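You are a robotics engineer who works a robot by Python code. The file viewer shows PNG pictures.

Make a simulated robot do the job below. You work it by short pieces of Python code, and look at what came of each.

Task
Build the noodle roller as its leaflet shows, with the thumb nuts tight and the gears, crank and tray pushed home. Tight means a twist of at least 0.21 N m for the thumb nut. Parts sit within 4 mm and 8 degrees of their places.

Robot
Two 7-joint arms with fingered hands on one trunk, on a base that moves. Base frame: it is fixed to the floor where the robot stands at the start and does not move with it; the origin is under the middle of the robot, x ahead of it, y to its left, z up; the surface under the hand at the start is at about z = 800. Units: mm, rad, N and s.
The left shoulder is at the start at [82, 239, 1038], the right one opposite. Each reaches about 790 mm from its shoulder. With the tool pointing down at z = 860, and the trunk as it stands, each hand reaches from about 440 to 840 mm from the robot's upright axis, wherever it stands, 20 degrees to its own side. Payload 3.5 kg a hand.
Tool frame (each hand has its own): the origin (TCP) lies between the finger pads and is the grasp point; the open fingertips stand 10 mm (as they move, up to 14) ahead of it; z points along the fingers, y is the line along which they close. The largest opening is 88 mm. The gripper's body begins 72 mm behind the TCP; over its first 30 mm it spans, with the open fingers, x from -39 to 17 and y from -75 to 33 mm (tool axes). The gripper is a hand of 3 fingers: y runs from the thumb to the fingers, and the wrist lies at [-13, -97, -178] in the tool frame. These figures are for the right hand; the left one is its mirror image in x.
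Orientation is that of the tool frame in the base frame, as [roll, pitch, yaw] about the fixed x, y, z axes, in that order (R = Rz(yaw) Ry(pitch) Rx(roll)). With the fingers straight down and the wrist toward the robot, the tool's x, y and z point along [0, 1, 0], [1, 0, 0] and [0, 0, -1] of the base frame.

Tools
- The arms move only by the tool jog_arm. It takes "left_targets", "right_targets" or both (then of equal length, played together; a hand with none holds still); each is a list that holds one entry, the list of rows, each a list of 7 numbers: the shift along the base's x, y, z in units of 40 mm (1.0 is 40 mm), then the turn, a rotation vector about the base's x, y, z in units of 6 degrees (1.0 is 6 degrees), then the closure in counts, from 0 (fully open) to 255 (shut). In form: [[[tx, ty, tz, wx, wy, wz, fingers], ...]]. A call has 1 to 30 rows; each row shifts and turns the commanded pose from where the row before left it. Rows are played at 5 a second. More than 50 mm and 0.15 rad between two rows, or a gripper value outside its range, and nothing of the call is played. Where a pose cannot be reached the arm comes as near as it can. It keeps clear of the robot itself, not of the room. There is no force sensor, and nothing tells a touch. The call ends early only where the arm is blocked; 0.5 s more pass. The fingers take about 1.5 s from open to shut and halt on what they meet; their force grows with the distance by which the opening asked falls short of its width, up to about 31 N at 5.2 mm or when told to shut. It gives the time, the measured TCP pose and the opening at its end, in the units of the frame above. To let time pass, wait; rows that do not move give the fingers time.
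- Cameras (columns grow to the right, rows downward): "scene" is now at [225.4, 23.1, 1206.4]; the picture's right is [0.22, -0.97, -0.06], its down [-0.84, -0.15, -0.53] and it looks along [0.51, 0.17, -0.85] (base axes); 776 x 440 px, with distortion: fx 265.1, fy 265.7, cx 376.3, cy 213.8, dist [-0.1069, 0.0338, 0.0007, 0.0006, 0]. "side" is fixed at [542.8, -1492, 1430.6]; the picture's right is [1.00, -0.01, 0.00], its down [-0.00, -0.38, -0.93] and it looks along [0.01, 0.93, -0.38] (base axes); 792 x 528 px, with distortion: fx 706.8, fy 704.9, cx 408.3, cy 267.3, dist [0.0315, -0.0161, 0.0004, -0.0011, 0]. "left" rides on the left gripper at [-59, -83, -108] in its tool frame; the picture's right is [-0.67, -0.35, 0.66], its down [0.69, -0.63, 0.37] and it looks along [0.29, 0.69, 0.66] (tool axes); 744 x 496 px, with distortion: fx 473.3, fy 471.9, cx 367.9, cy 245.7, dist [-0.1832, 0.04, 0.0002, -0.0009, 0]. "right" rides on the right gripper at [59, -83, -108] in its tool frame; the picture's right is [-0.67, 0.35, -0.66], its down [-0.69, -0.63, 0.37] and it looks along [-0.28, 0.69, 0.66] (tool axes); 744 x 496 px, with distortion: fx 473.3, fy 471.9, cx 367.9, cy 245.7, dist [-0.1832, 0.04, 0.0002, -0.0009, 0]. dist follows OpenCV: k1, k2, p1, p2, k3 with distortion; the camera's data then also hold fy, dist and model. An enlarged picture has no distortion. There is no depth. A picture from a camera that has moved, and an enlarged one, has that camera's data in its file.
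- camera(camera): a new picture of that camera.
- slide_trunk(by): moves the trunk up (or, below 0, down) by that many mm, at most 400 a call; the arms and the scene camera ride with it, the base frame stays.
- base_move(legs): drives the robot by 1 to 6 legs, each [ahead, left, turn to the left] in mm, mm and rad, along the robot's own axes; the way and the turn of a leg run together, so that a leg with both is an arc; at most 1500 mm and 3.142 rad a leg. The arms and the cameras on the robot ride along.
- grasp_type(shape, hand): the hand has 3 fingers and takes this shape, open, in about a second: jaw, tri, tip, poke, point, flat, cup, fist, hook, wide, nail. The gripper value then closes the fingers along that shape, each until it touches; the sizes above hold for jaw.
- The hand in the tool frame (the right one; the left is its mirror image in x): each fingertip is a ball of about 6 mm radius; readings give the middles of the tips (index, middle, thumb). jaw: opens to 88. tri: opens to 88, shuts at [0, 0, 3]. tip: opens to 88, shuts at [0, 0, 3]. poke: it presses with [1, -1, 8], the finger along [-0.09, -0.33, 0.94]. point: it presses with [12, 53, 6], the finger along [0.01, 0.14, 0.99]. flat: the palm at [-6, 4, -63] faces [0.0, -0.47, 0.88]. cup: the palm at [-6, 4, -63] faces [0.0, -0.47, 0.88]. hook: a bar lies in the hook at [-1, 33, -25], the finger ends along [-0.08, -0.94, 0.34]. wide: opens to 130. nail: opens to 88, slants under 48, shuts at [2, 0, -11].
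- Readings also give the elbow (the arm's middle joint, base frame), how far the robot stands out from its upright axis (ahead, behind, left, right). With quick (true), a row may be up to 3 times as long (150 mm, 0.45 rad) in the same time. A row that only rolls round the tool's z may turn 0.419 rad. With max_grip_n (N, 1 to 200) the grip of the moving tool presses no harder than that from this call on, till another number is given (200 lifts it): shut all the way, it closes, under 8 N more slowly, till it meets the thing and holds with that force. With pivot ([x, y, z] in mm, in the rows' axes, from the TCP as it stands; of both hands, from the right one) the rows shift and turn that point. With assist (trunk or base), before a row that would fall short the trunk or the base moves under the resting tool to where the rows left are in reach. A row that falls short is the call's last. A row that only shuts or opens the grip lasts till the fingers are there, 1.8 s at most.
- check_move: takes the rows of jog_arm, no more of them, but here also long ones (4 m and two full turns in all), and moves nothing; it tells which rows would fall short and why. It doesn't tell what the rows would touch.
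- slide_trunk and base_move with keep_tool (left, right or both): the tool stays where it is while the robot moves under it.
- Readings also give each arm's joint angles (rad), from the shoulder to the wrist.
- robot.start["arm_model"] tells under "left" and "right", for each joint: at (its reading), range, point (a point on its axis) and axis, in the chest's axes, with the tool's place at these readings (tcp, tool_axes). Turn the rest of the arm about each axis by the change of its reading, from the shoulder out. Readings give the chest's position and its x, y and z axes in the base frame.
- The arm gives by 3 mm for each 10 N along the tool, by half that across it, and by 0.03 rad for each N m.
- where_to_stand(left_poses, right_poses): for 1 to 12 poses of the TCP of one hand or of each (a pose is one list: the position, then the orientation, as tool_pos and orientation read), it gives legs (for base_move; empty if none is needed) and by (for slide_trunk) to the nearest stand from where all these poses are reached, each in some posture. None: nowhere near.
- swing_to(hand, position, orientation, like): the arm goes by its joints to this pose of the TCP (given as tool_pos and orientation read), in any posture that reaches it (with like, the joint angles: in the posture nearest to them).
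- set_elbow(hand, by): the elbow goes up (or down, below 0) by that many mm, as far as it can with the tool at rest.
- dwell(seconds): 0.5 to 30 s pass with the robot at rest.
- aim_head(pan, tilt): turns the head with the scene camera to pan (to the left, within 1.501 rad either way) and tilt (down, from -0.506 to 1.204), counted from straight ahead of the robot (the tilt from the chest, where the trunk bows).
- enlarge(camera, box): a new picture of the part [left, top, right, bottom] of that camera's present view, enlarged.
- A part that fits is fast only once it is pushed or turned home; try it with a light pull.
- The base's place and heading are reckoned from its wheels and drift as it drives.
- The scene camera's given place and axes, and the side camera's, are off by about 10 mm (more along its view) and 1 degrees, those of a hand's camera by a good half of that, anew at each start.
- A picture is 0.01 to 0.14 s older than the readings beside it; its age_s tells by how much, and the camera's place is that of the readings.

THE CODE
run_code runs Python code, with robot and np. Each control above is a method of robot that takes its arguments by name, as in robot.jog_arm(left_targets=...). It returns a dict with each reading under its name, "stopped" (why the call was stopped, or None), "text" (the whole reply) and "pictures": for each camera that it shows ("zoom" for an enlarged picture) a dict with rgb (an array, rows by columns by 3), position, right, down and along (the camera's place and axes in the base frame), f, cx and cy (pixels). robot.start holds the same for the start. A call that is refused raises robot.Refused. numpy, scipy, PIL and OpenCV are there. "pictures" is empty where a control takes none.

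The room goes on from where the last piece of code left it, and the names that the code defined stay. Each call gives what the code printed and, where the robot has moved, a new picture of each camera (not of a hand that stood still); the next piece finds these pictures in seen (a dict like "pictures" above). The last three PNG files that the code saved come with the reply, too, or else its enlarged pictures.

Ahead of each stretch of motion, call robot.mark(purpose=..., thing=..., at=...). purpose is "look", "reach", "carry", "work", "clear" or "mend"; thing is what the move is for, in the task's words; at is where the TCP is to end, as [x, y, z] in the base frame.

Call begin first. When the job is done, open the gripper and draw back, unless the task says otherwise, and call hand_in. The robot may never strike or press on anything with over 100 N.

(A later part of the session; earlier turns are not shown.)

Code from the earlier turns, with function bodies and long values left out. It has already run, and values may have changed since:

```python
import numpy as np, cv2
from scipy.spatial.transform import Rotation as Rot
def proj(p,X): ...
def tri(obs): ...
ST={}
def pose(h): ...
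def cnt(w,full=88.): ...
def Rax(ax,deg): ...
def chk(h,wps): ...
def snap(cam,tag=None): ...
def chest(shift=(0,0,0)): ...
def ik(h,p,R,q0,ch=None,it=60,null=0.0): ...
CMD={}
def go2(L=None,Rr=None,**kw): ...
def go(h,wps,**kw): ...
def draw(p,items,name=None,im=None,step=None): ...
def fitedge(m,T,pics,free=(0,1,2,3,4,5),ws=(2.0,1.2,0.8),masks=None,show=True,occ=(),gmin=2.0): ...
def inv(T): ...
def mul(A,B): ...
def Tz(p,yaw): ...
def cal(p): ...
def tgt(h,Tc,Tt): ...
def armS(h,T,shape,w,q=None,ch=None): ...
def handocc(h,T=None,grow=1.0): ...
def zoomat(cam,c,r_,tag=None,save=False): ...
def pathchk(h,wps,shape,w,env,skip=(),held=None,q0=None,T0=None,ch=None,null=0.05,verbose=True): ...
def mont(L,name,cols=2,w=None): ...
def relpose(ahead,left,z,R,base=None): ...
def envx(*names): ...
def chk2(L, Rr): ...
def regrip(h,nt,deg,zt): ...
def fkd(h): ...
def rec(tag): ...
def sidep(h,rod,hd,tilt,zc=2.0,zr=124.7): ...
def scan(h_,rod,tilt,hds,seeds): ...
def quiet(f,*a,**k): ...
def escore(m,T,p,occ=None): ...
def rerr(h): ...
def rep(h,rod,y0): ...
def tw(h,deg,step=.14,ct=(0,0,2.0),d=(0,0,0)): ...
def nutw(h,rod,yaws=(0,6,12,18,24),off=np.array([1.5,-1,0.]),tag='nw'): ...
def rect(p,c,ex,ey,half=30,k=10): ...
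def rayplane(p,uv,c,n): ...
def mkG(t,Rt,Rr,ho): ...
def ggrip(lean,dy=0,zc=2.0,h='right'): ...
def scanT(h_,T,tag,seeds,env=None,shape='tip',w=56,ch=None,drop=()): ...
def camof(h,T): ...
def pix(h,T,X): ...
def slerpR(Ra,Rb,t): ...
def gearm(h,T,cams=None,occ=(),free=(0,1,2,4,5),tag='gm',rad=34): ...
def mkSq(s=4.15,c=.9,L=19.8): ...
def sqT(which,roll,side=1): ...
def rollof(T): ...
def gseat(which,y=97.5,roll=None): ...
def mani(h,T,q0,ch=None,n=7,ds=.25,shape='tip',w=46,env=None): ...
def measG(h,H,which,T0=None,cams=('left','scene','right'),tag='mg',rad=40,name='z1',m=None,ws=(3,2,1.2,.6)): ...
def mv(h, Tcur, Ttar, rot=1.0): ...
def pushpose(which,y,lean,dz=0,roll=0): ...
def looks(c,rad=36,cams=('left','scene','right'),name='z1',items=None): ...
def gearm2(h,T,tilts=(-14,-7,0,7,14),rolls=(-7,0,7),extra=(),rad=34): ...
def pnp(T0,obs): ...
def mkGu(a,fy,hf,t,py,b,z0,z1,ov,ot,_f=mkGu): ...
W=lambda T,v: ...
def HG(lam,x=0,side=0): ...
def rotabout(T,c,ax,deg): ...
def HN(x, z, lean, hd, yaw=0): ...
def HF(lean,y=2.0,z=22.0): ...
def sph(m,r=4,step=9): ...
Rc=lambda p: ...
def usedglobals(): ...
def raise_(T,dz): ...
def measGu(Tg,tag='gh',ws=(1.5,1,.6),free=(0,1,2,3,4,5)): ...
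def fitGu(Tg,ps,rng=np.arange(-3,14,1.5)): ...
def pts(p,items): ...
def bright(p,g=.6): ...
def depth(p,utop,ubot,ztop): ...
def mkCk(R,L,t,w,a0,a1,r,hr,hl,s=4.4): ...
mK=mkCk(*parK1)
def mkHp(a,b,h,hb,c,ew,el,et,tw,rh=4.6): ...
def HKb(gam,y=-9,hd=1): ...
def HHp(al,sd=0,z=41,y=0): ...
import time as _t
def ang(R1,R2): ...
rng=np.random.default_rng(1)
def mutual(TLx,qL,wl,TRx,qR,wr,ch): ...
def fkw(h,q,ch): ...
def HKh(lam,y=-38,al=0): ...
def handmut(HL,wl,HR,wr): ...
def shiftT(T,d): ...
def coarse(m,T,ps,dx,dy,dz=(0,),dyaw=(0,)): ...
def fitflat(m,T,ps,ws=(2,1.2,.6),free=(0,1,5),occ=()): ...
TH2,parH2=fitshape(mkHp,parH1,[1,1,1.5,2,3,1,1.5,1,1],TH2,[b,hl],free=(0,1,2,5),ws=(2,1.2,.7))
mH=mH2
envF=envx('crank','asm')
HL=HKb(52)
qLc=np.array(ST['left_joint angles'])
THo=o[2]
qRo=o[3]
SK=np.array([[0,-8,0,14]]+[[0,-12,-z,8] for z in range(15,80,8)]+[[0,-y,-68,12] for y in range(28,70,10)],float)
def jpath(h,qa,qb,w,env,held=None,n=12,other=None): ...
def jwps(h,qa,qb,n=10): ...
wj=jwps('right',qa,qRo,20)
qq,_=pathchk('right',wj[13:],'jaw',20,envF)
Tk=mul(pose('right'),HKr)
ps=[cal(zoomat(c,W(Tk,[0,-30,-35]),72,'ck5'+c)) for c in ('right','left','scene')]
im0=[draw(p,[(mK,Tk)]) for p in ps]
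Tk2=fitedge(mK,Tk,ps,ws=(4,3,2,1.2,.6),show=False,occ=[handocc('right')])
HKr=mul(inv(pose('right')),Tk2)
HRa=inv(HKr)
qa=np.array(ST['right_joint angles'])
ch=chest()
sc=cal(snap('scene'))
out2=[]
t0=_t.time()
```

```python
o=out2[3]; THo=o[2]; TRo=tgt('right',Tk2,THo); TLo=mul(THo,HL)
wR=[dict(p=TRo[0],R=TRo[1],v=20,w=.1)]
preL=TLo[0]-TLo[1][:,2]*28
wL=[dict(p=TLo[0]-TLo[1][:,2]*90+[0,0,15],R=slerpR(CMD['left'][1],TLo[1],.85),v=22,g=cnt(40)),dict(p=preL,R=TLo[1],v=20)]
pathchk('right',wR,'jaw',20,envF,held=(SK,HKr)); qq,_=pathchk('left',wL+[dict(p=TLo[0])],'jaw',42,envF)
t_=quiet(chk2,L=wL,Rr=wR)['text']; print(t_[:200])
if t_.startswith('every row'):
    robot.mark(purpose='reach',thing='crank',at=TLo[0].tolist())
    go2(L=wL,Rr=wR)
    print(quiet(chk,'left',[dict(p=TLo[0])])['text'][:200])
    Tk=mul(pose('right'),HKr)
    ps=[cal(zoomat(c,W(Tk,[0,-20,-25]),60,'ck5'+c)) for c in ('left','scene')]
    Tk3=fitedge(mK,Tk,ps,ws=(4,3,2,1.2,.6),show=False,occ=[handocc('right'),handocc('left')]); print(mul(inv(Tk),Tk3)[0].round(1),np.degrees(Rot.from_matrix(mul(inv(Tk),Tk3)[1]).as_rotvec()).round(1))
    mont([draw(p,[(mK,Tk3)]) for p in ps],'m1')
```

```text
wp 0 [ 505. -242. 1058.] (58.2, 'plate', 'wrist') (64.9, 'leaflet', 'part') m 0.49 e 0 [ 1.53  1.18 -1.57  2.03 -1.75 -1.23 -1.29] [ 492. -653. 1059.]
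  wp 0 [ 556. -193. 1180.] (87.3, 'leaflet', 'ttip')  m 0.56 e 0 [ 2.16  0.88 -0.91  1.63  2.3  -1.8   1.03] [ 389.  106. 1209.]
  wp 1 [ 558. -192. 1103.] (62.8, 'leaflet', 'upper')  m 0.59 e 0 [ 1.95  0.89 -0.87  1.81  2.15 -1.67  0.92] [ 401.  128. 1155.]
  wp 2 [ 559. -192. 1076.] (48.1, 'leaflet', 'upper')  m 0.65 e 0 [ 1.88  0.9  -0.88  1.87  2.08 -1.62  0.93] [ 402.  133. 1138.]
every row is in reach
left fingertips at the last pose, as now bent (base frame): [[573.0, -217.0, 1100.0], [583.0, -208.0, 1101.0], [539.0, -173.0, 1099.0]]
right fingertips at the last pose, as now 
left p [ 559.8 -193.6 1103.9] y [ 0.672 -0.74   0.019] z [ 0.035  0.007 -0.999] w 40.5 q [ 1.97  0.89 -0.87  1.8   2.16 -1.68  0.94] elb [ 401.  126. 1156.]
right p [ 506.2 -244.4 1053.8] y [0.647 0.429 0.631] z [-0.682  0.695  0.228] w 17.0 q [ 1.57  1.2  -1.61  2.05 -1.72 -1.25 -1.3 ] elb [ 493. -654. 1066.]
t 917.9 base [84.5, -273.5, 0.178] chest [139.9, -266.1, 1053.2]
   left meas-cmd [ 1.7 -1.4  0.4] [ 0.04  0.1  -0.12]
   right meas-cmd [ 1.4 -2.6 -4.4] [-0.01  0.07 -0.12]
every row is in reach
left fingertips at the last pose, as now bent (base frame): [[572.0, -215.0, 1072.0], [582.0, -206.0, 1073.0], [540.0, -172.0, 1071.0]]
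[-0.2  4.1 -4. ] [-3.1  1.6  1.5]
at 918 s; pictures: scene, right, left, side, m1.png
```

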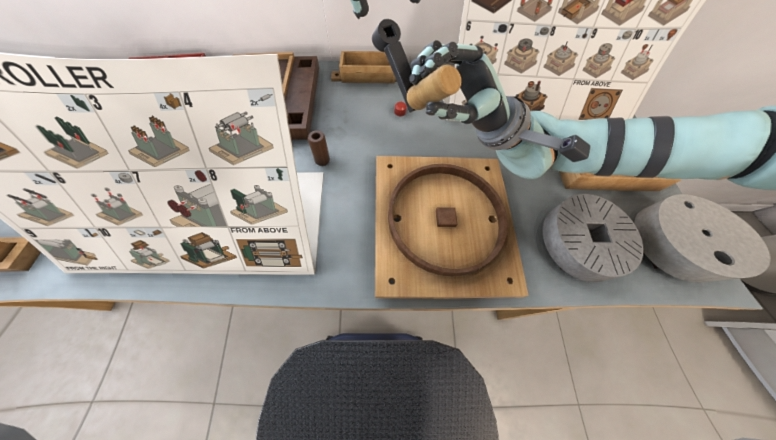

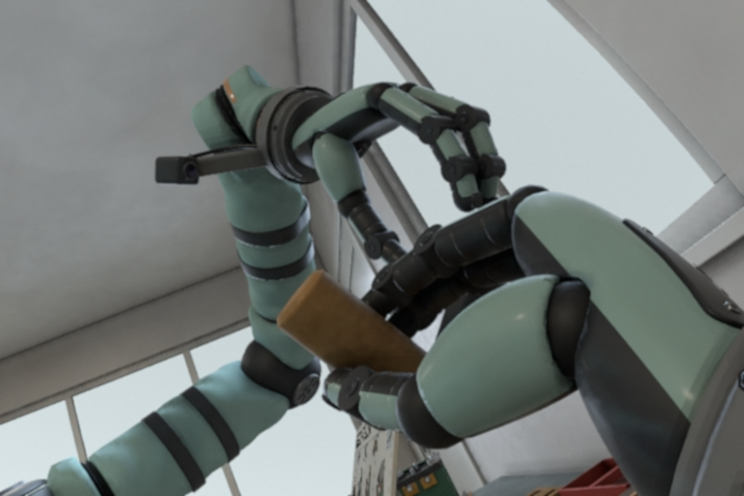

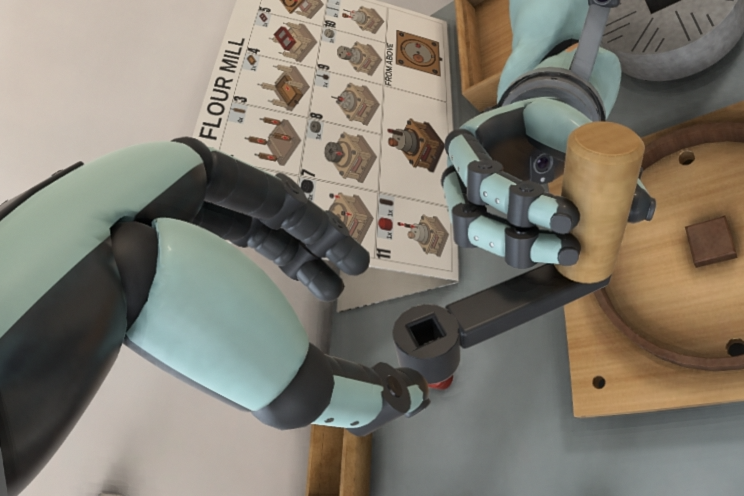

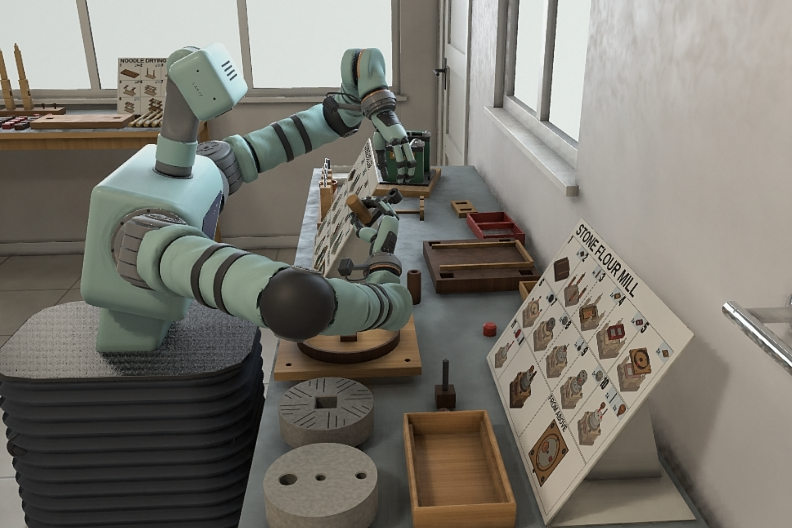

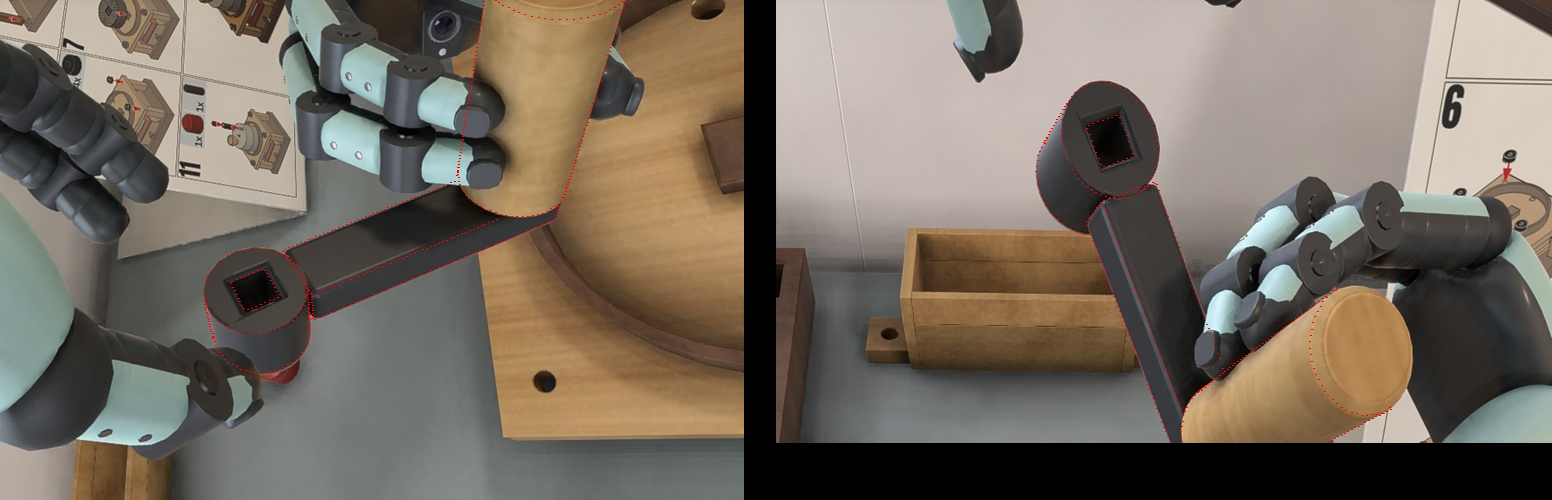

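```python
HL=HKb(52,-8.7); HL=(HL[0]-HL[1][:,0]*1.0-HL[1][:,2]*0.8,HL[1])
TLo=mul(Tk3,HL); e_=pose('left')[0]-CMD['left'][0]
go('left',[dict(p=TLo[0]-e_*.7,R=TLo[1],v=8,w=.04,g=cnt(34))])
print([W(inv(Tk3),W(pose('left'),t)).round(1) for t in ST['left_fingertips']])
ps=[cal(zoomat(c,W(Tk3,[0,-12,-10]),45,'ck6'+c)) for c in ('left','scene')]
Tk4=fitedge(mK,Tk3,ps,ws=(2,1.2,.6),free=(0,1,2),show=False,occ=[handocc('right'),handocc('left')]); print(mul(inv(Tk3),Tk4)[0].round(1))
print([W(inv(Tk4),W(pose('left'),t)).round(1) for t in ST['left_fingertips']])
tips=[W(pose('left'),t) for t in ST['left_fingertips']]
mont([pts(bright(p),[(tips,'yellow'),([W(Tk4,[0,y,0]) for y in (0,-16.8)],'red')]) for p in ps],'m1')
```

```text
left p [ 558.3 -196.4 1071.1] y [ 0.672 -0.74  -0.017] z [-0.027 -0.003 -1.   ] w 34.8 q [ 1.91  0.88 -0.89  1.83  2.14 -1.64  0.94] elb [ 402.  130. 1139.]
t 919.4 base [84.5, -273.5, 0.178] chest [140.0, -266.1, 1053.2]
   left meas-cmd [ 0.6 -2.2 -0.1] [-0.09 -0.03  0.13]
[array([ 24.1, -13.2,  -5.6]), array([22.8, -5.9,  5.9]), array([-24.1, -11.6,  -0.1])]
[-0.5 -0.2 -0.1]
[array([ 24.6, -13. ,  -5.4]), array([23.2, -5.7,  6. ]), array([-23.6, -11.5,   0.1])]
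at 919 s; pictures: scene, left, side, m1.png
```

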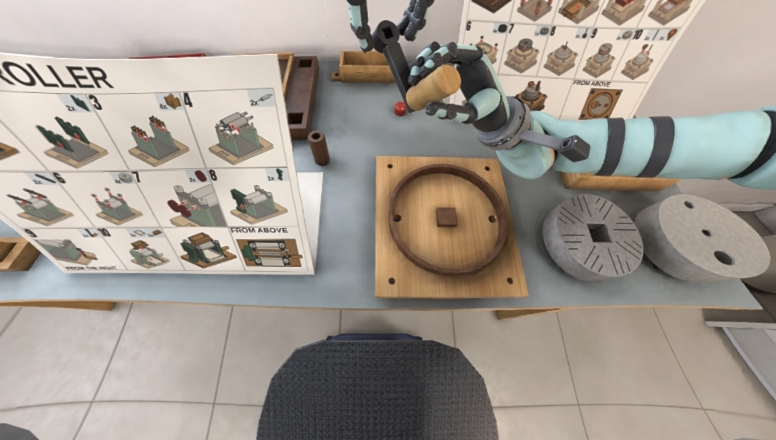

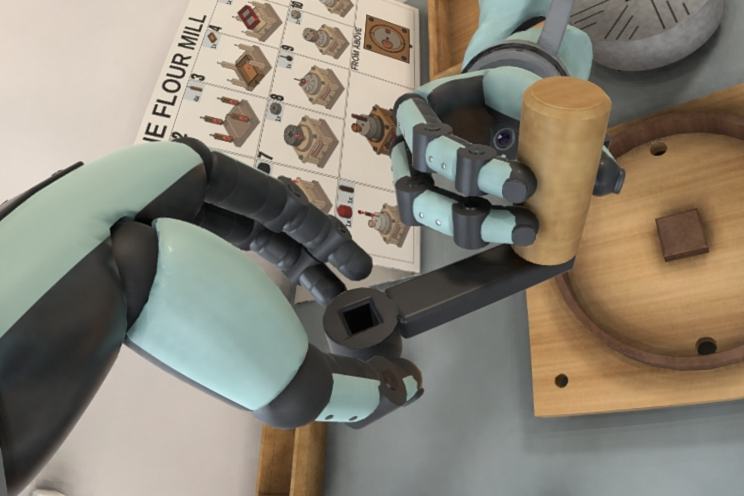

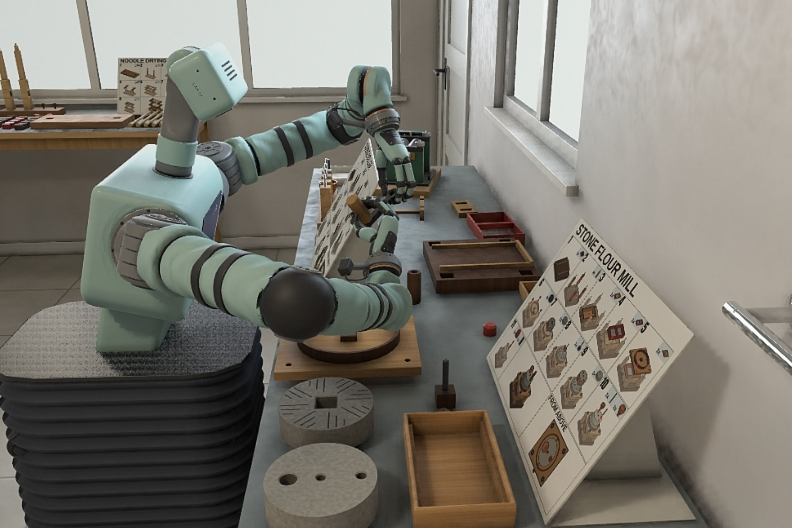

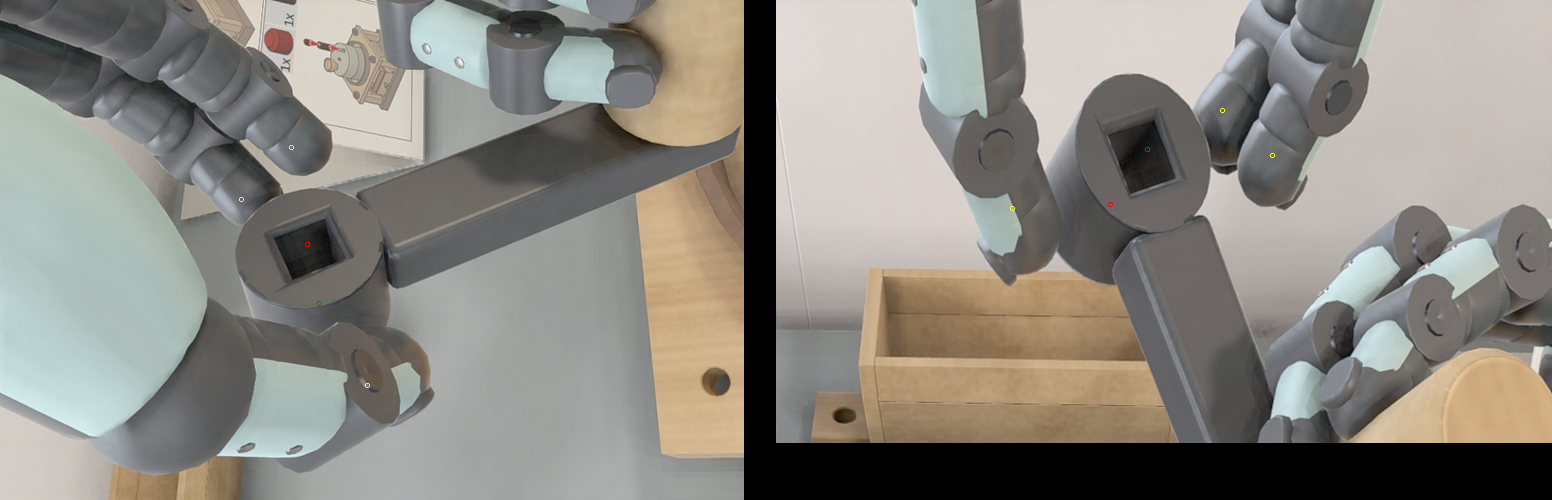

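```python
for nm_,ul,us in (('index',(299,143),(494,175)),('middle',(250,196),(446,138)),('thumb',(395,365),(250,241))):
    X,r=tri([(ps[0],ul),(ps[1],us)]); print(nm_,W(inv(Tk4),X).round(1),W(inv(pose('left')),X).round(1),np.round(r,1))
print(ST['left_fingertips'])
```

```text
index [ 24.5 -12.2  -7.3] [-6.  23.5  5.7] [1. 1.]
middle [24.7 -2.6  3.7] [ 8.7 23.8  6.4] [1. 1.]
thumb [-23.  -11.6  -4.9] [ -3.6 -23.9   4.5] [0.6 0.6]
[[-5.0, 23.6, 3.8], [8.5, 22.3, 2.5], [0.4, -24.6, 1.6]]
at 919 s; pictures: none, as the robot has not moved
```

```python
go('left',[dict(d=list(Tk4[1]@[-0.6,-0.6,2.3]),v=3),dict(d=[0,0,0],g=255,gnow=True,n=3)],max_grip_n=20)
ps=[cal(zoomat(c,W(Tk3,[0,-12,-10]),45,'ck6'+c)) for c in ('left','scene')]
Tk5=fitedge(mK,Tk4,ps,ws=(2,1.2,.6),show=False,occ=[handocc('right'),handocc('left')]); print(mul(inv(Tk4),Tk5)[0].round(1),np.degrees(Rot.from_matrix(mul(inv(Tk4),Tk5)[1]).as_rotvec()).round(1))
print([W(inv(Tk5),W(pose('left'),t)).round(1) for t in ST['left_fingertips']])
mont([draw(bright(p),[(mK,Tk5)]) for p in ps],'m1')
```

```text
left p [ 558.1 -195.4 1072.6] y [ 0.672 -0.74  -0.018] z [-0.027 -0.001 -1.   ] w 16.9 q [ 1.91  0.88 -0.89  1.83  2.15 -1.65  0.93] elb [ 401.  128. 1141.]
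t 921.3 base [84.5, -273.5, 0.178] chest [139.9, -266.1, 1053.2]
   left meas-cmd [-0.3 -2.6 -0.5] [-0.   -0.04  0.13]
[-2.3 -1.2  1.8] [ 2.  -0.7  1.4]
[array([ 14.7, -15. ,  -6.5]), array([16.6, -4.4,  5.8]), array([-14.4, -11.3,  -1.3])]
at 921 s; pictures: scene, left, side, m1.png
```

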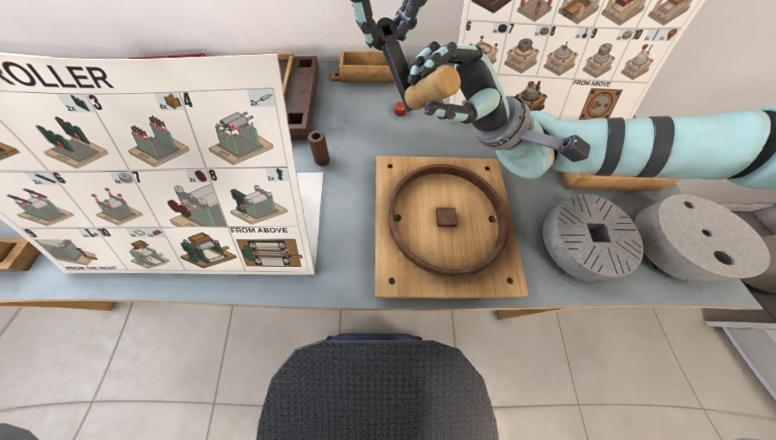

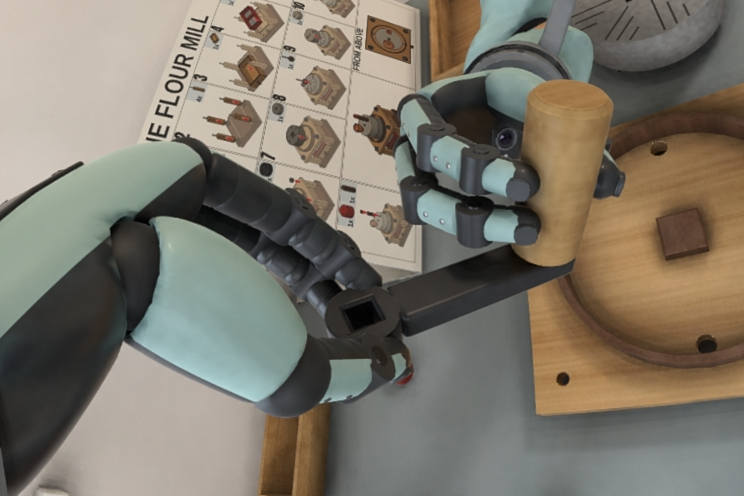

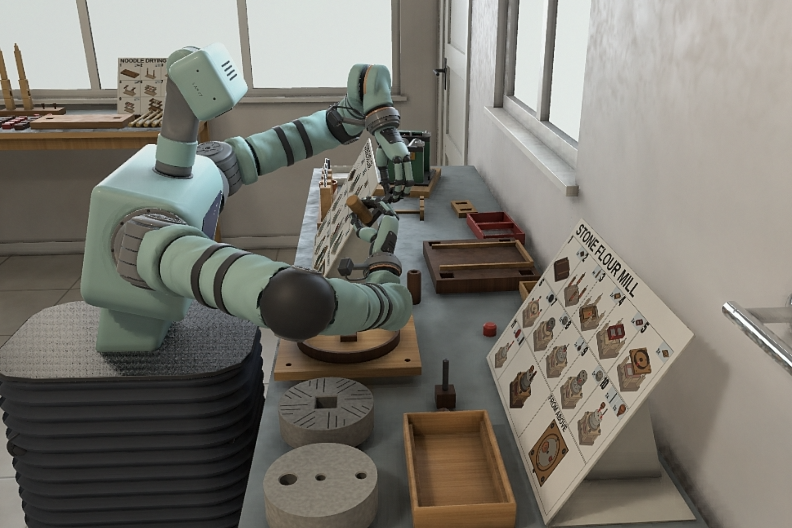

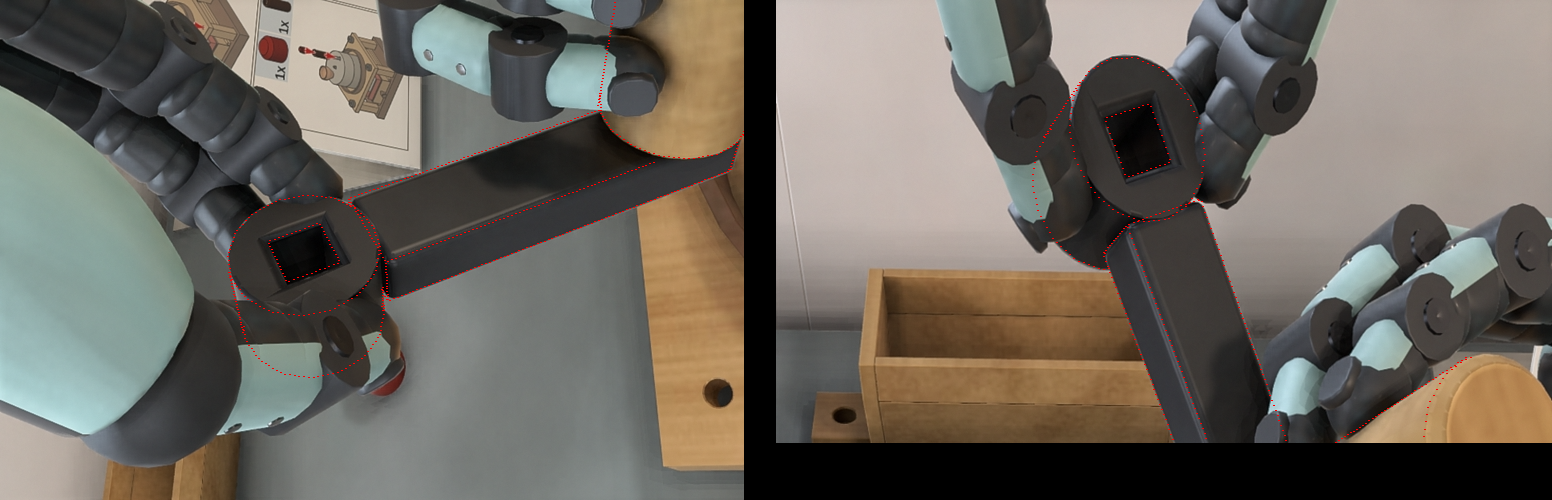

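```python
go('right',[dict(d=[0,0,0],g=cnt(27),gnow=True),dict(d=[0,0,0],g=cnt(40),gnow=True)])
ps=[cal(zoomat(c,W(Tk3,[0,-20,-25]),60,'ck6'+c)) for c in ('left','scene')]
Tk6=fitedge(mK,Tk5,ps,ws=(4,3,2,1.2,.6),show=False,occ=[handocc('right'),handocc('left')]); print(mul(inv(Tk5),Tk6)[0].round(1),np.degrees(Rot.from_matrix(mul(inv(Tk5),Tk6)[1]).as_rotvec()).round(1))
print(ST['left_opening'] if 'left_opening' in ST else '',[W(inv(Tk6),W(pose('left'),t)).round(1) for t in ST['left_fingertips']])
mont([draw(bright(p),[(mK,Tk6)]) for p in ps],'m1')
```

```text
right p [ 506.  -244.5 1054. ] y [0.645 0.429 0.633] z [-0.684  0.693  0.228] w 39.5 q [ 1.57  1.2  -1.61  2.05 -1.72 -1.25 -1.3 ] elb [ 493. -654. 1066.]
t 923.1 base [84.5, -273.5, 0.178] chest [139.9, -266.1, 1053.2]
   right meas-cmd [ 1.2 -2.7 -4.2] [ 0.12 -0.05 -0.02]
[-0.4  0.6  0.7] [ 1.9 -0.6  1. ]
 [array([ 14.9, -15.1,  -5.3]), array([16.4, -4.7,  5.2]), array([-14.3, -10.5,  -0.4])]
at 923 s; pictures: scene, right, side, m1.png
```

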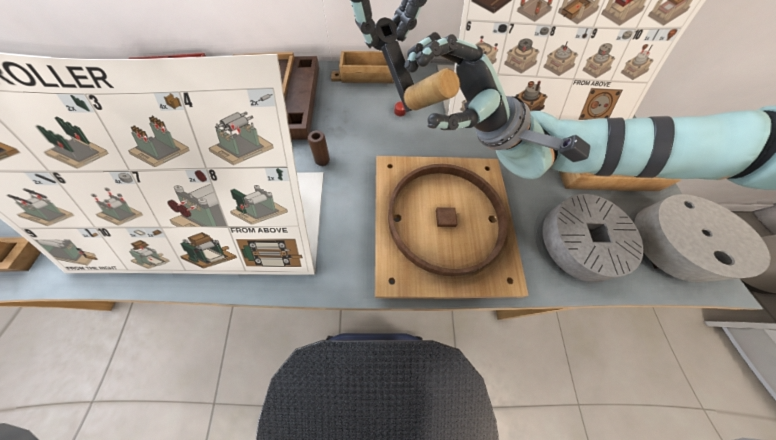

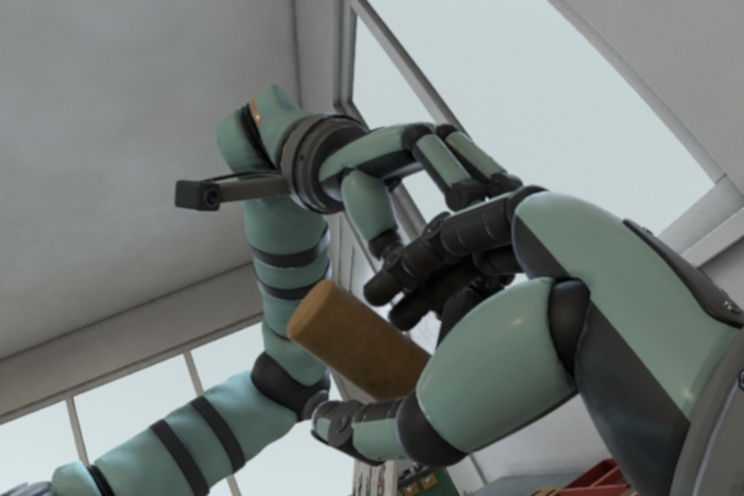

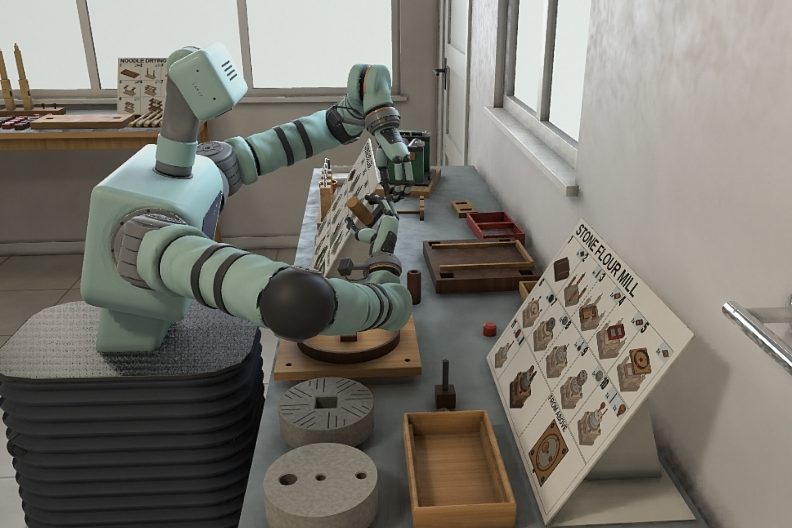

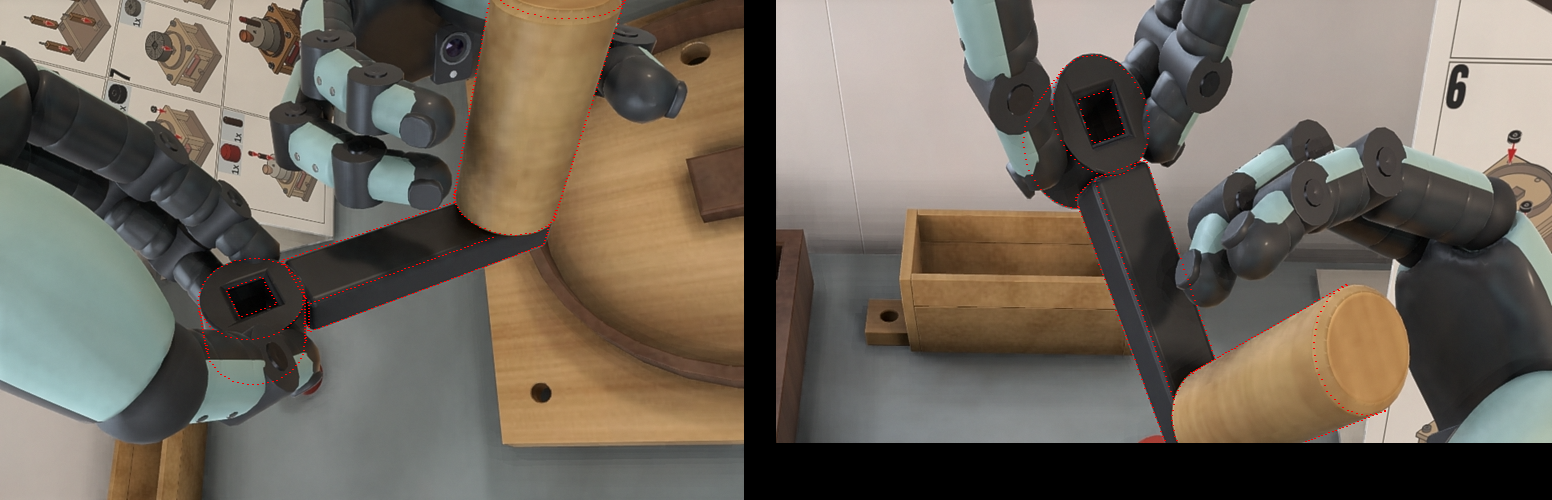

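```python
HKl=mul(inv(pose('left')),Tk6); th=np.degrees(ST['robot x, y, heading'][2]); ch=chest()
pR,RR_=CMD['right']; pL,RL_=CMD['left']
Rcar=Tz([0,0,0],th-13.2)[1]@Rax([0,1,0],6)@HKl[1].T
TLc=relpose(570,130,1135,Rcar)
wR0=[dict(p=pR-RR_[:,2]*48,v=14)]
wL=[dict(p=pL+[5,25,45],R=slerpR(RL_,Rcar,.25),v=18,w=.08),dict(p=TLc[0],R=TLc[1],v=25,w=.1)]
envF=envx('crank','asm')
print('R back'); q1,T1_=pathchk('right',wR0,'jaw',40,dict(envF,k=(mK,Tk6)))
print('L'); qL1,_=pathchk('left',wL,'jaw',17,envF,held=(SK,HKl))
HHr=HHp(4,20,42.5); Tp=mul(TH2,HHr); pre=(Tp[0]-Tp[1][:,2]*75+[-10,0,0],Tp[1])
for al,sd in ((4,20),(6,22),(3,14)): scanT('right',mul(TH2,HHp(al,sd,42.5)),'hopper',[[1.85,.5,-1.7,.9,-1.85,.65,-2.2]],envx('crank','asm','hopper'),'jaw',76)
q2,e2,m2,_=ik('right',*pre,np.array([1.85,.5,-1.7,.9,-1.85,.65,-2.2]),ch,it=60,null=.1); print(q2.round(2),e2,m2)
WLn,_N=armS('left',TLc,'jaw',17,qL1,ch)
jpath('right',q1,q2,60,envF,other=WLn)
```

```text
R back
  wp 0 [ 538. -275. 1047.] (3.7, 'k', 'ttip')  m 0.50 e 0 [ 1.53  1.24 -1.6   1.92 -1.78 -1.36 -1.11] [ 486. -665. 1060.]
L
  wp 0 [ 563. -168. 1118.] (59.8, 'leaflet', 'upper') (82.3, 'leaflet', 'part') m 0.63 e 0 [ 2.14  0.9  -1.03  1.75  2.23 -1.86  1.08] [ 391.  113. 1197.]
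  wp 1 [ 622.  -45. 1135.] (81.2, 'leaflet', 'ttip') (49.8, 'leaflet', 'part') m 0.57 e 0 [ 2.4   0.86 -1.52  1.63  2.09 -2.25  1.32] [ 375.   80. 1249.]
hopper m0.48 [ 1.8  0.3 -1.6  0.5 -1.7  0.7 -2.5] el [ 524. -381. 1046.] table:ttip:33 wall:middle:41 redcap:ttip:80
hopper m0.59 [ 1.8  0.3 -1.7  0.6 -1.8  0.7 -2.3] el [ 529. -396. 1050.] table:ttip:32 wall:middle:42 mleaf:ring:78
hopper m0.16 [ 1.8  0.1 -1.6  0.2 -1.7  0.9 -2.7] el [ 501. -335. 1035.] table:ttip:34 wall:middle:40 redcap:ttip:82
[ 1.97  0.52 -1.68  0.86 -1.77  0.81 -2.32] 4.833983975582175e-13 0.6807665457819074
  0.00 [ 538. -275. 1047.] (29.3, 'mspin', 'wrist')  124
  0.08 [ 578. -243. 1033.] (26.3, 'mspin', 'wrist')  132
  0.17 [ 617. -215. 1017.] (30.9, 'mspin', 'wrist')  150
  0.25 [ 655. -191. 1000.] (42.0, 'mspin', 'wrist')  152
  0.33 [ 692. -171.  983.] (58.0, 'mspin', 'wrist')  166
  0.42 [ 725. -156.  967.] (67.8, 'mleaf', 'ring')  190
  0.50 [ 756. -146.  952.] (55.7, 'mleaf', 'ring')  192
  0.58 [ 782. -140.  939.] (48.7, 'mleaf', 'ring')  180
  0.67 [ 803. -137.  928.] (46.7, 'mleaf', 'ring')  165
  0.75 [ 820. -137.  920.] (48.9, 'mleaf', 'ring')  151
  0.83 [ 830. -139.  916.] (54.4, 'mleaf', 'ring')  138
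  0.92 [ 835. -142.  914.] (56.7, 'hopper', 'ttip')  125
  1.00 [ 833. -145.  915.] (58.6, 'hopper', 'mtip')  112
at 923 s; pictures: none, as the robot has not moved
```

```python
wR0=[dict(p=pR-RR_[:,2]*24,v=12),dict(p=pR-RR_[:,2]*46+[0,0,16],v=14)]
q1,T1_=pathchk('right',wR0,'jaw',40,dict(envF,k=(mK,Tk6)))
robot.mark(purpose='clear',thing='crank',at=wR0[-1]['p'].tolist())
go('right',wR0)
HHr=HHp(5,21,42.5); Tp=mul(TH2,HHr); pre=(Tp[0]-Tp[1][:,2]*70+[-8,0,0],Tp[1])
qa=np.array(ST['right_joint angles']); ch=chest()
q2,e2,m2,_=ik('right',*pre,q2,ch,it=60,null=.1)
wj=jwps('right',qa,q2,17)
for i,w_ in enumerate(wj):
    s=(i+1)/17; w_['p']=w_['p']+np.array([-10,15,30])*np.sin(np.pi*s); w_.update(v=45,w=.148)
wj[6]['g']=cnt(76)
print([round(ang(a_['R'],b_['R']),1) for a_,b_ in zip(wj[:-1],wj[1:])])
qq,_=pathchk('right',wj+[dict(p=Tp[0]-Tp[1][:,2]*26,R=Tp[1])],'jaw',40,envF)
print(quiet(chk2,L=wL,Rr=wj)['text'][:300])
```

```text
wp 0 [ 521. -258. 1053.] (10.1, 'k', 'ttip')  m 0.53 e 0 [ 1.56  1.22 -1.61  1.98 -1.75 -1.3  -1.2 ] [ 490. -659. 1062.]
  wp 1 [ 536. -274. 1064.] (15.1, 'k', 'ttip')  m 0.55 e 0 [ 1.57  1.26 -1.59  1.95 -1.77 -1.33 -1.11] [ 484. -667. 1069.]
right p [ 536.3 -275.8 1060.3] y [0.645 0.429 0.633] z [-0.684  0.693  0.228] w 39.4 q [ 1.56  1.25 -1.61  1.93 -1.76 -1.36 -1.11] elb [ 480. -665. 1074.]
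t 924.3 base [84.5, -273.5, 0.178] chest [136.2, -267.4, 1060.4]
   right meas-cmd [ 0.1 -2.1 -3.5] [ 0.12 -0.05 -0.02]
[np.float64(6.6), np.float64(6.6), np.float64(6.6), np.float64(6.6), np.float64(6.6), np.float64(6.5), np.float64(6.4), np.float64(6.3), np.float64(6.2), np.float64(6.1), np.float64(6.0), np.float64(5.9), np.float64(5.7), np.float64(5.5), np.float64(5.4), np.float64(5.2)]
  wp 0 [ 562. -248. 1058.] (43.6, 'mspin', 'wrist')  m 0.61 e 0 [ 1.6   1.19 -1.62  1.87 -1.75 -1.22 -1.18] [ 491. -652. 1077.]
  wp 1 [ 588. -225. 1052.] (49.4, 'mspin', 'wrist')  m 0.67 e 0 [ 1.64  1.15 -1.63  1.82 -1.74 -1.09 -1.26] [ 499. -639. 1081.]
  wp 2 [ 614. -203. 1045.] (57.6, 'mspin', 'wrist')  m 0.72 e 0 [ 1.67  1.11 -1.64  1.76 -1.72 -0.96 -1.34] [ 506. -626. 1085.]
  wp 3 [ 639. -184. 1036.] (68.0, 'mspin', 'wrist')  m 0.78 e 0 [ 1.71  1.07 -1.65  1.7  -1.7  -0.83 -1.42] [ 512. -612. 1089.]
  wp 4 [ 664. -168. 1027.] (79.9, 'mspin', 'wrist')  m 0.84 e 0 [ 1.74  1.02 -1.66  1.65 -1.68 -0.7  -1.5 ] [ 517. -598. 1094.]
  wp 5 [ 688. -154. 1017.] (92.9, 'mspin', 'wrist')  m 0.89 e 0 [ 1.77  0.98 -1.67  1.59 -1.66 -0.58 -1.59] [ 522. -584. 1098.]
  wp 6 [ 711. -142. 1007.] (99.2, 'mleaf', 'ring')  m 0.89 e 0 [ 1.8   0.94 -1.68  1.52 -1.64 -0.45 -1.67] [ 526. -570. 1101.]
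  wp 7 [ 732. -134.  996.] (90.8, 'mleaf', 'ring')  m 0.88 e 0 [ 1.82  0.89 -1.68  1.46 -1.61 -0.33 -1.77] [ 530. -556. 1104.]
  wp 8 [ 752. -128.  984.] (83.7, 'mleaf', 'ring')  m 0.88 e 0 [ 1.84  0.85 -1.68  1.39 -1.56 -0.2  -1.89] [ 532. -542. 1105.]
  wp 9 [ 771. -124.  973.] (78.0, 'mleaf', 'ring')  m 0.85 e 0 [ 1.87  0.8  -1.71  1.33 -1.38 -0.1  -2.11] [ 534. -527. 1110.]
  wp 10 [ 787. -123.  962.] (73.5, 'mleaf', 'ring')  m 0.68 e 0 [ 1.98  0.74 -1.88  1.26 -1.17 -0.09 -2.22] [ 533. -502. 1132.]
  wp 11 [ 801. -124.  952.] (70.2, 'mleaf', 'ring')  m 0.54 e 0 [ 2.06  0.67 -2.03  1.18 -1.09 -0.06 -2.21] [ 530. -477. 1147.]
  wp 12 [ 813. -126.  941.] (68.1, 'mleaf', 'ring')  m 0.45 e 0 [ 2.1   0.6  -2.12  1.11 -1.07  0.02 -2.2 ] [ 527. -457. 1153.]
  wp 13 [ 823. -130.  932.] (65.5, 'wall', 'middle')  m 0.41 e 0 [ 2.12  0.55 -2.16  1.04 -1.1   0.13 -2.2 ] [ 525. -442. 1153.]
  wp 14 [ 829. -134.  924.] (59.5, 'wall', 'middle')  m 0.40 e 0 [ 2.12  0.51 -2.17  0.97 -1.14  0.25 -2.22] [ 523. -430. 1150.]
  wp 15 [ 833. -140.  916.] (56.2, 'wall', 'middle')  m 0.40 e 0 [ 2.11  0.47 -2.16  0.9  -1.17  0.39 -2.26] [ 522. -419. 1145.]
  wp 16 [ 834. -145.  910.] (54.5, 'hopper', 'mtip')  m 0.41 e 0 [ 2.1   0.44 -2.16  0.84 -1.21  0.52 -2.32] [ 521. -410. 1140.]
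  wp 17 [ 843. -129.  869.] (15.4, 'hopper', 'mtip')  m 0.44 e 0 [ 1.96  0.33 -2.04  0.62 -1.26  0.57 -2.41] [ 522. -387. 1089.]
every row is in reach
left fingertips at the last pose, as now bent (base frame): [[635.0, -49.0, 1127.0], [638.0, -39.0, 1138.0], [607.0, -43.0, 1135.0]]
right fingertips at the last pose, as now bent (base frame): [[860.0, -137.0, 909.0], [862.0, -151.0, 903.0], [808.0, -150.0, 904.0]]
at 924 s; pictures: scene, right, side
```

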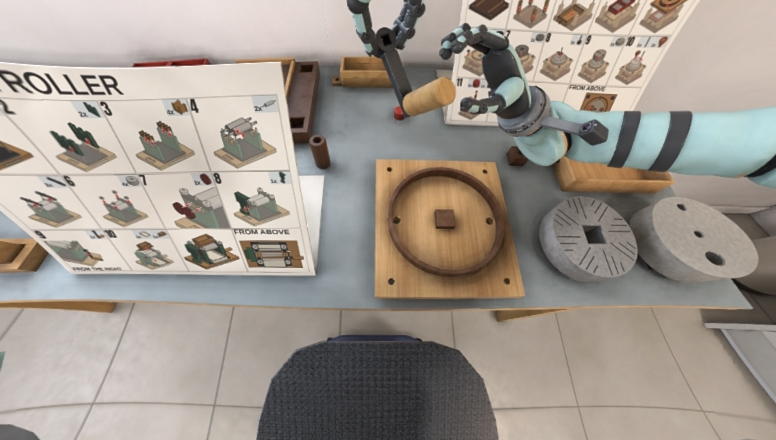

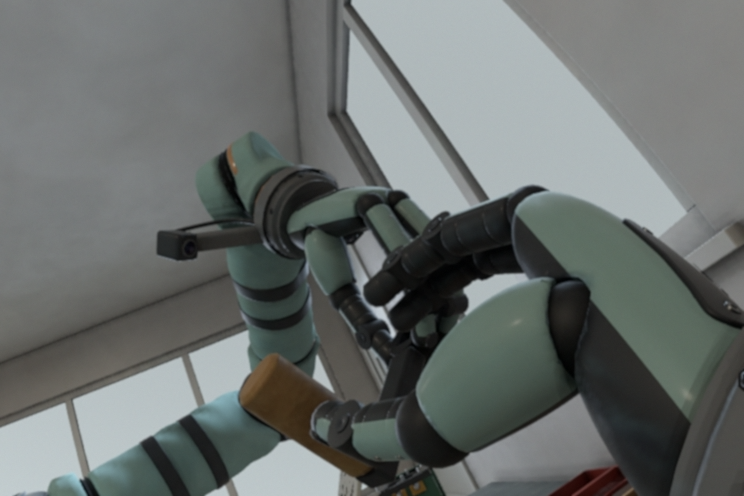

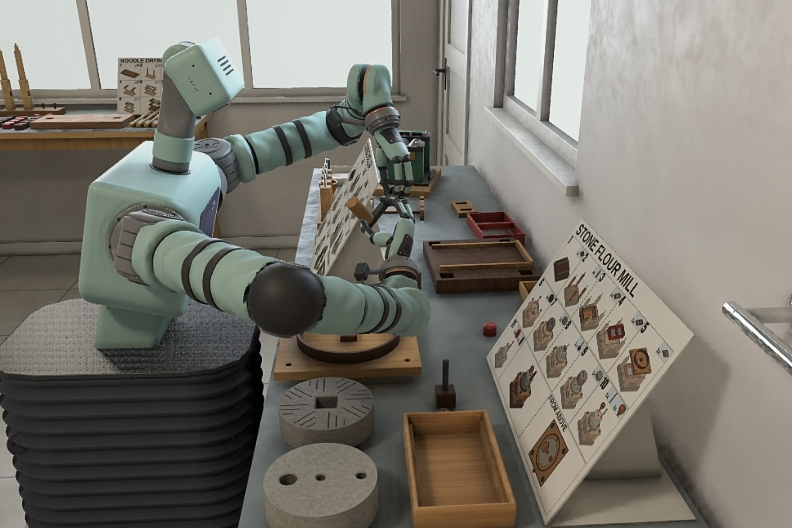

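```python
def jwps(h,qa,qb,n=10,bump=0):
    T0=fkw(h,np.array(qa),ch); dp=CMD[h][0]-T0[0]; dR=CMD[h][1]@T0[1].T; out=[]
    for s in np.linspace(0,1,n+1)[1:]:
        T=fkw(h,np.array(qa)*(1-s)+np.array(qb)*s+np.array(bump)*np.sin(np.pi*s),ch); out.append(dict(p=T[0]+dp*(1-s),R=slerpR(dR,np.eye(3),s)@T[1],v=45,w=.148))
    return out
wj=jwps('right',qa,q2,16,np.array([.07,-.02,0,.02,0,0,0])); wj[6]['g']=cnt(76)
wj.append(dict(p=Tp[0]-Tp[1][:,2]*28,R=Tp[1],v=20))
qq,_=pathchk('right',wj,'jaw',40,envF)
t_=quiet(chk2,L=wL,Rr=wj)['text']; print(t_[:30])
```

```text
wp 0 [ 563. -247. 1057.] (43.2, 'mspin', 'wrist')  m 0.62 e 0 [ 1.6   1.18 -1.62  1.86 -1.76 -1.23 -1.18] [ 493. -650. 1076.]
  wp 1 [ 589. -222. 1050.] (47.3, 'mspin', 'wrist')  m 0.68 e 0 [ 1.64  1.13 -1.63  1.79 -1.76 -1.1  -1.25] [ 501. -635. 1080.]
  wp 2 [ 615. -198. 1043.] (57.4, 'mspin', 'wrist')  m 0.75 e 0 [ 1.68  1.08 -1.64  1.73 -1.75 -0.97 -1.32] [ 509. -619. 1084.]
  wp 3 [ 640. -177. 1035.] (69.6, 'mspin', 'wrist')  m 0.82 e 0 [ 1.72  1.03 -1.66  1.66 -1.75 -0.85 -1.4 ] [ 516. -603. 1089.]
  wp 4 [ 665. -158. 1026.] (83.8, 'mspin', 'wrist')  m 0.88 e 0 [ 1.76  0.99 -1.67  1.6  -1.74 -0.72 -1.47] [ 522. -587. 1094.]
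  wp 5 [ 689. -142. 1016.] (99.2, 'mspin', 'wrist')  m 0.88 e 0 [ 1.79  0.94 -1.69  1.53 -1.73 -0.6  -1.55] [ 526. -571. 1099.]
  wp 6 [ 713. -129. 1006.] (98.5, 'mleaf', 'ring')  m 0.86 e 0 [ 1.83  0.89 -1.7   1.46 -1.71 -0.47 -1.62] [ 530. -555. 1104.]
  wp 7 [ 735. -120.  996.] (91.9, 'mleaf', 'ring')  m 0.85 e 0 [ 1.85  0.84 -1.71  1.39 -1.7  -0.35 -1.7 ] [ 533. -540. 1107.]
  wp 8 [ 756. -114.  985.] (86.5, 'mleaf', 'ring')  m 0.84 e 0 [ 1.88  0.8  -1.72  1.33 -1.69 -0.22 -1.78] [ 534. -525. 1110.]
  wp 9 [ 776. -111.  973.] (82.1, 'mleaf', 'ring')  m 0.84 e 0 [ 1.89  0.75 -1.73  1.26 -1.68 -0.08 -1.86] [ 536. -510. 1112.]
  wp 10 [ 793. -112.  961.] (78.5, 'mleaf', 'ring')  m 0.85 e 0 [ 1.9   0.71 -1.71  1.19 -1.72  0.06 -1.92] [ 537. -497. 1110.]
  wp 11 [ 807. -115.  950.] (75.5, 'mleaf', 'ring')  m 0.81 e 0 [ 1.93  0.66 -1.76  1.12 -1.7   0.17 -1.97] [ 536. -482. 1115.]
  wp 12 [ 819. -120.  939.] (67.4, 'wall', 'mtip')  m 0.77 e 0 [ 1.96  0.62 -1.8   1.05 -1.66  0.28 -2.04] [ 535. -467. 1119.]
  wp 13 [ 828. -128.  928.] (60.1, 'wall', 'middle')  m 0.74 e 0 [ 1.98  0.57 -1.82  0.98 -1.63  0.41 -2.12] [ 533. -453. 1120.]
  wp 14 [ 833. -136.  918.] (56.1, 'wall', 'middle')  m 0.72 e 0 [ 1.99  0.53 -1.84  0.91 -1.61  0.53 -2.2 ] [ 532. -440. 1120.]
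  wp 15 [ 834. -145.  910.] (54.5, 'hopper', 'mtip')  m 0.70 e 0 [ 2.    0.49 -1.86  0.84 -1.59  0.66 -2.27] [ 529. -427. 1119.]
  wp 16 [ 843. -130.  871.] (17.0, 'hopper', 'mtip')  m 0.59 e 0 [ 1.89  0.36 -1.8   0.63 -1.57  0.66 -2.38] [ 526. -398. 1077.]
every row is in reach
left fin
at 924 s; pictures: scene, side
```

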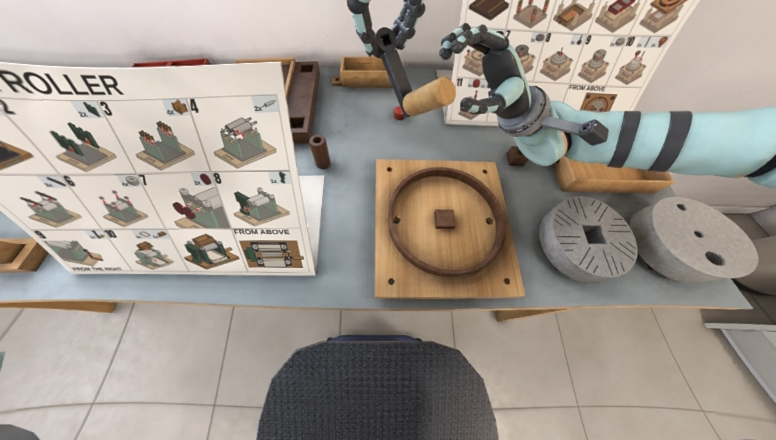

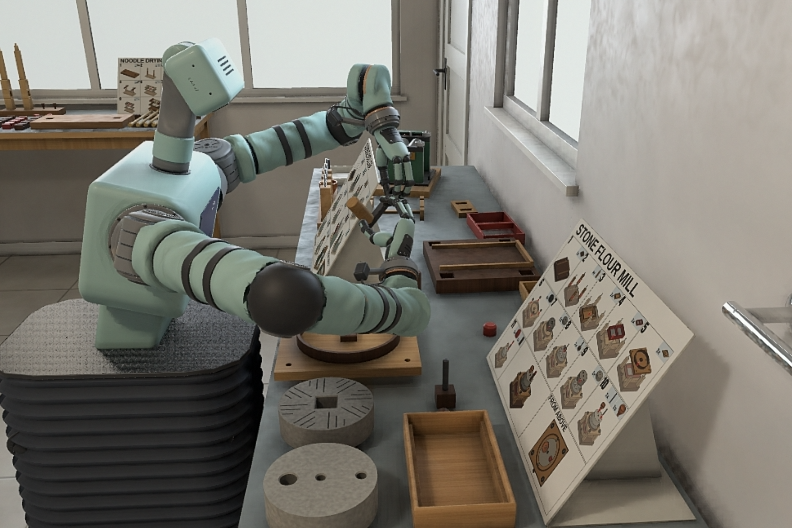

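```python
robot.mark(purpose='reach',thing='hopper',at=Tp[0].tolist())
go2(L=wL,Rr=[dict(d=[0,0,0],n=8)]+wj)
Tk=mul(pose('left'),HKl); kl=cal(zoomat('left',W(Tk,[0,-20,-25]),60,'ck7left'))
Tk7=fitedge(mK,Tk,[kl],ws=(4,3,2,1.2,.6),show=False,occ=[handocc('left')]); print(mul(inv(Tk),Tk7)[0].round(1),np.degrees(Rot.from_matrix(mul(inv(Tk),Tk7)[1]).as_rotvec()).round(1))
ps=[cal(snap('right')),cal(zoomat('scene',W(TH2,[0,0,25]),100,'hp4s'))]
T_=fitedge(mH,TH2,ps[:1],free=(0,1,2),ws=(3,2,1),show=False,occ=[handocc('right')]); print((T_[0]-TH2[0]).round(1))
print([W(inv(T_),W(pose('right'),t)).round(1) for t in ST['right_fingertips']])
mont([draw(kl,[(mK,Tk7)])]+[draw(p,[(mH,T_)]) for p in ps],'m1')
```

```text
left p [ 623.1  -45.6 1134. ] y [ 0.987 -0.098 -0.124] z [-0.009  0.749 -0.663] w 15.5 q [ 2.35  0.85 -1.47  1.64  2.09 -2.3   1.36] elb [ 375.   84. 1245.]
right p [ 844.3 -132.5  867.8] y [0.987 0.141 0.081] z [ 0.024  0.364 -0.931] w 75.9 q [ 1.94  0.39 -1.9   0.7  -1.5   0.6  -2.31] elb [ 524. -403. 1090.]
t 930.9 base [84.5, -273.5, 0.178] chest [137.5, -265.7, 1059.2]
   left meas-cmd [ 0.6 -1.  -1. ] [ 0.21 -0.06 -0.31]
   right meas-cmd [ 1.1 -2.9 -3.4] [-0.15  0.01  0.01]
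[ 1.7  0.6 -1.7] [-4.8 -0.2 -0.2]
[-0.2  0.3  0.5]
[array([42. , -9.9, 71.1]), array([ 42.3, -24.5,  65.4]), array([-46.8, -13.4,  62.7])]
at 931 s; pictures: scene, right, left, side, m1.png
```

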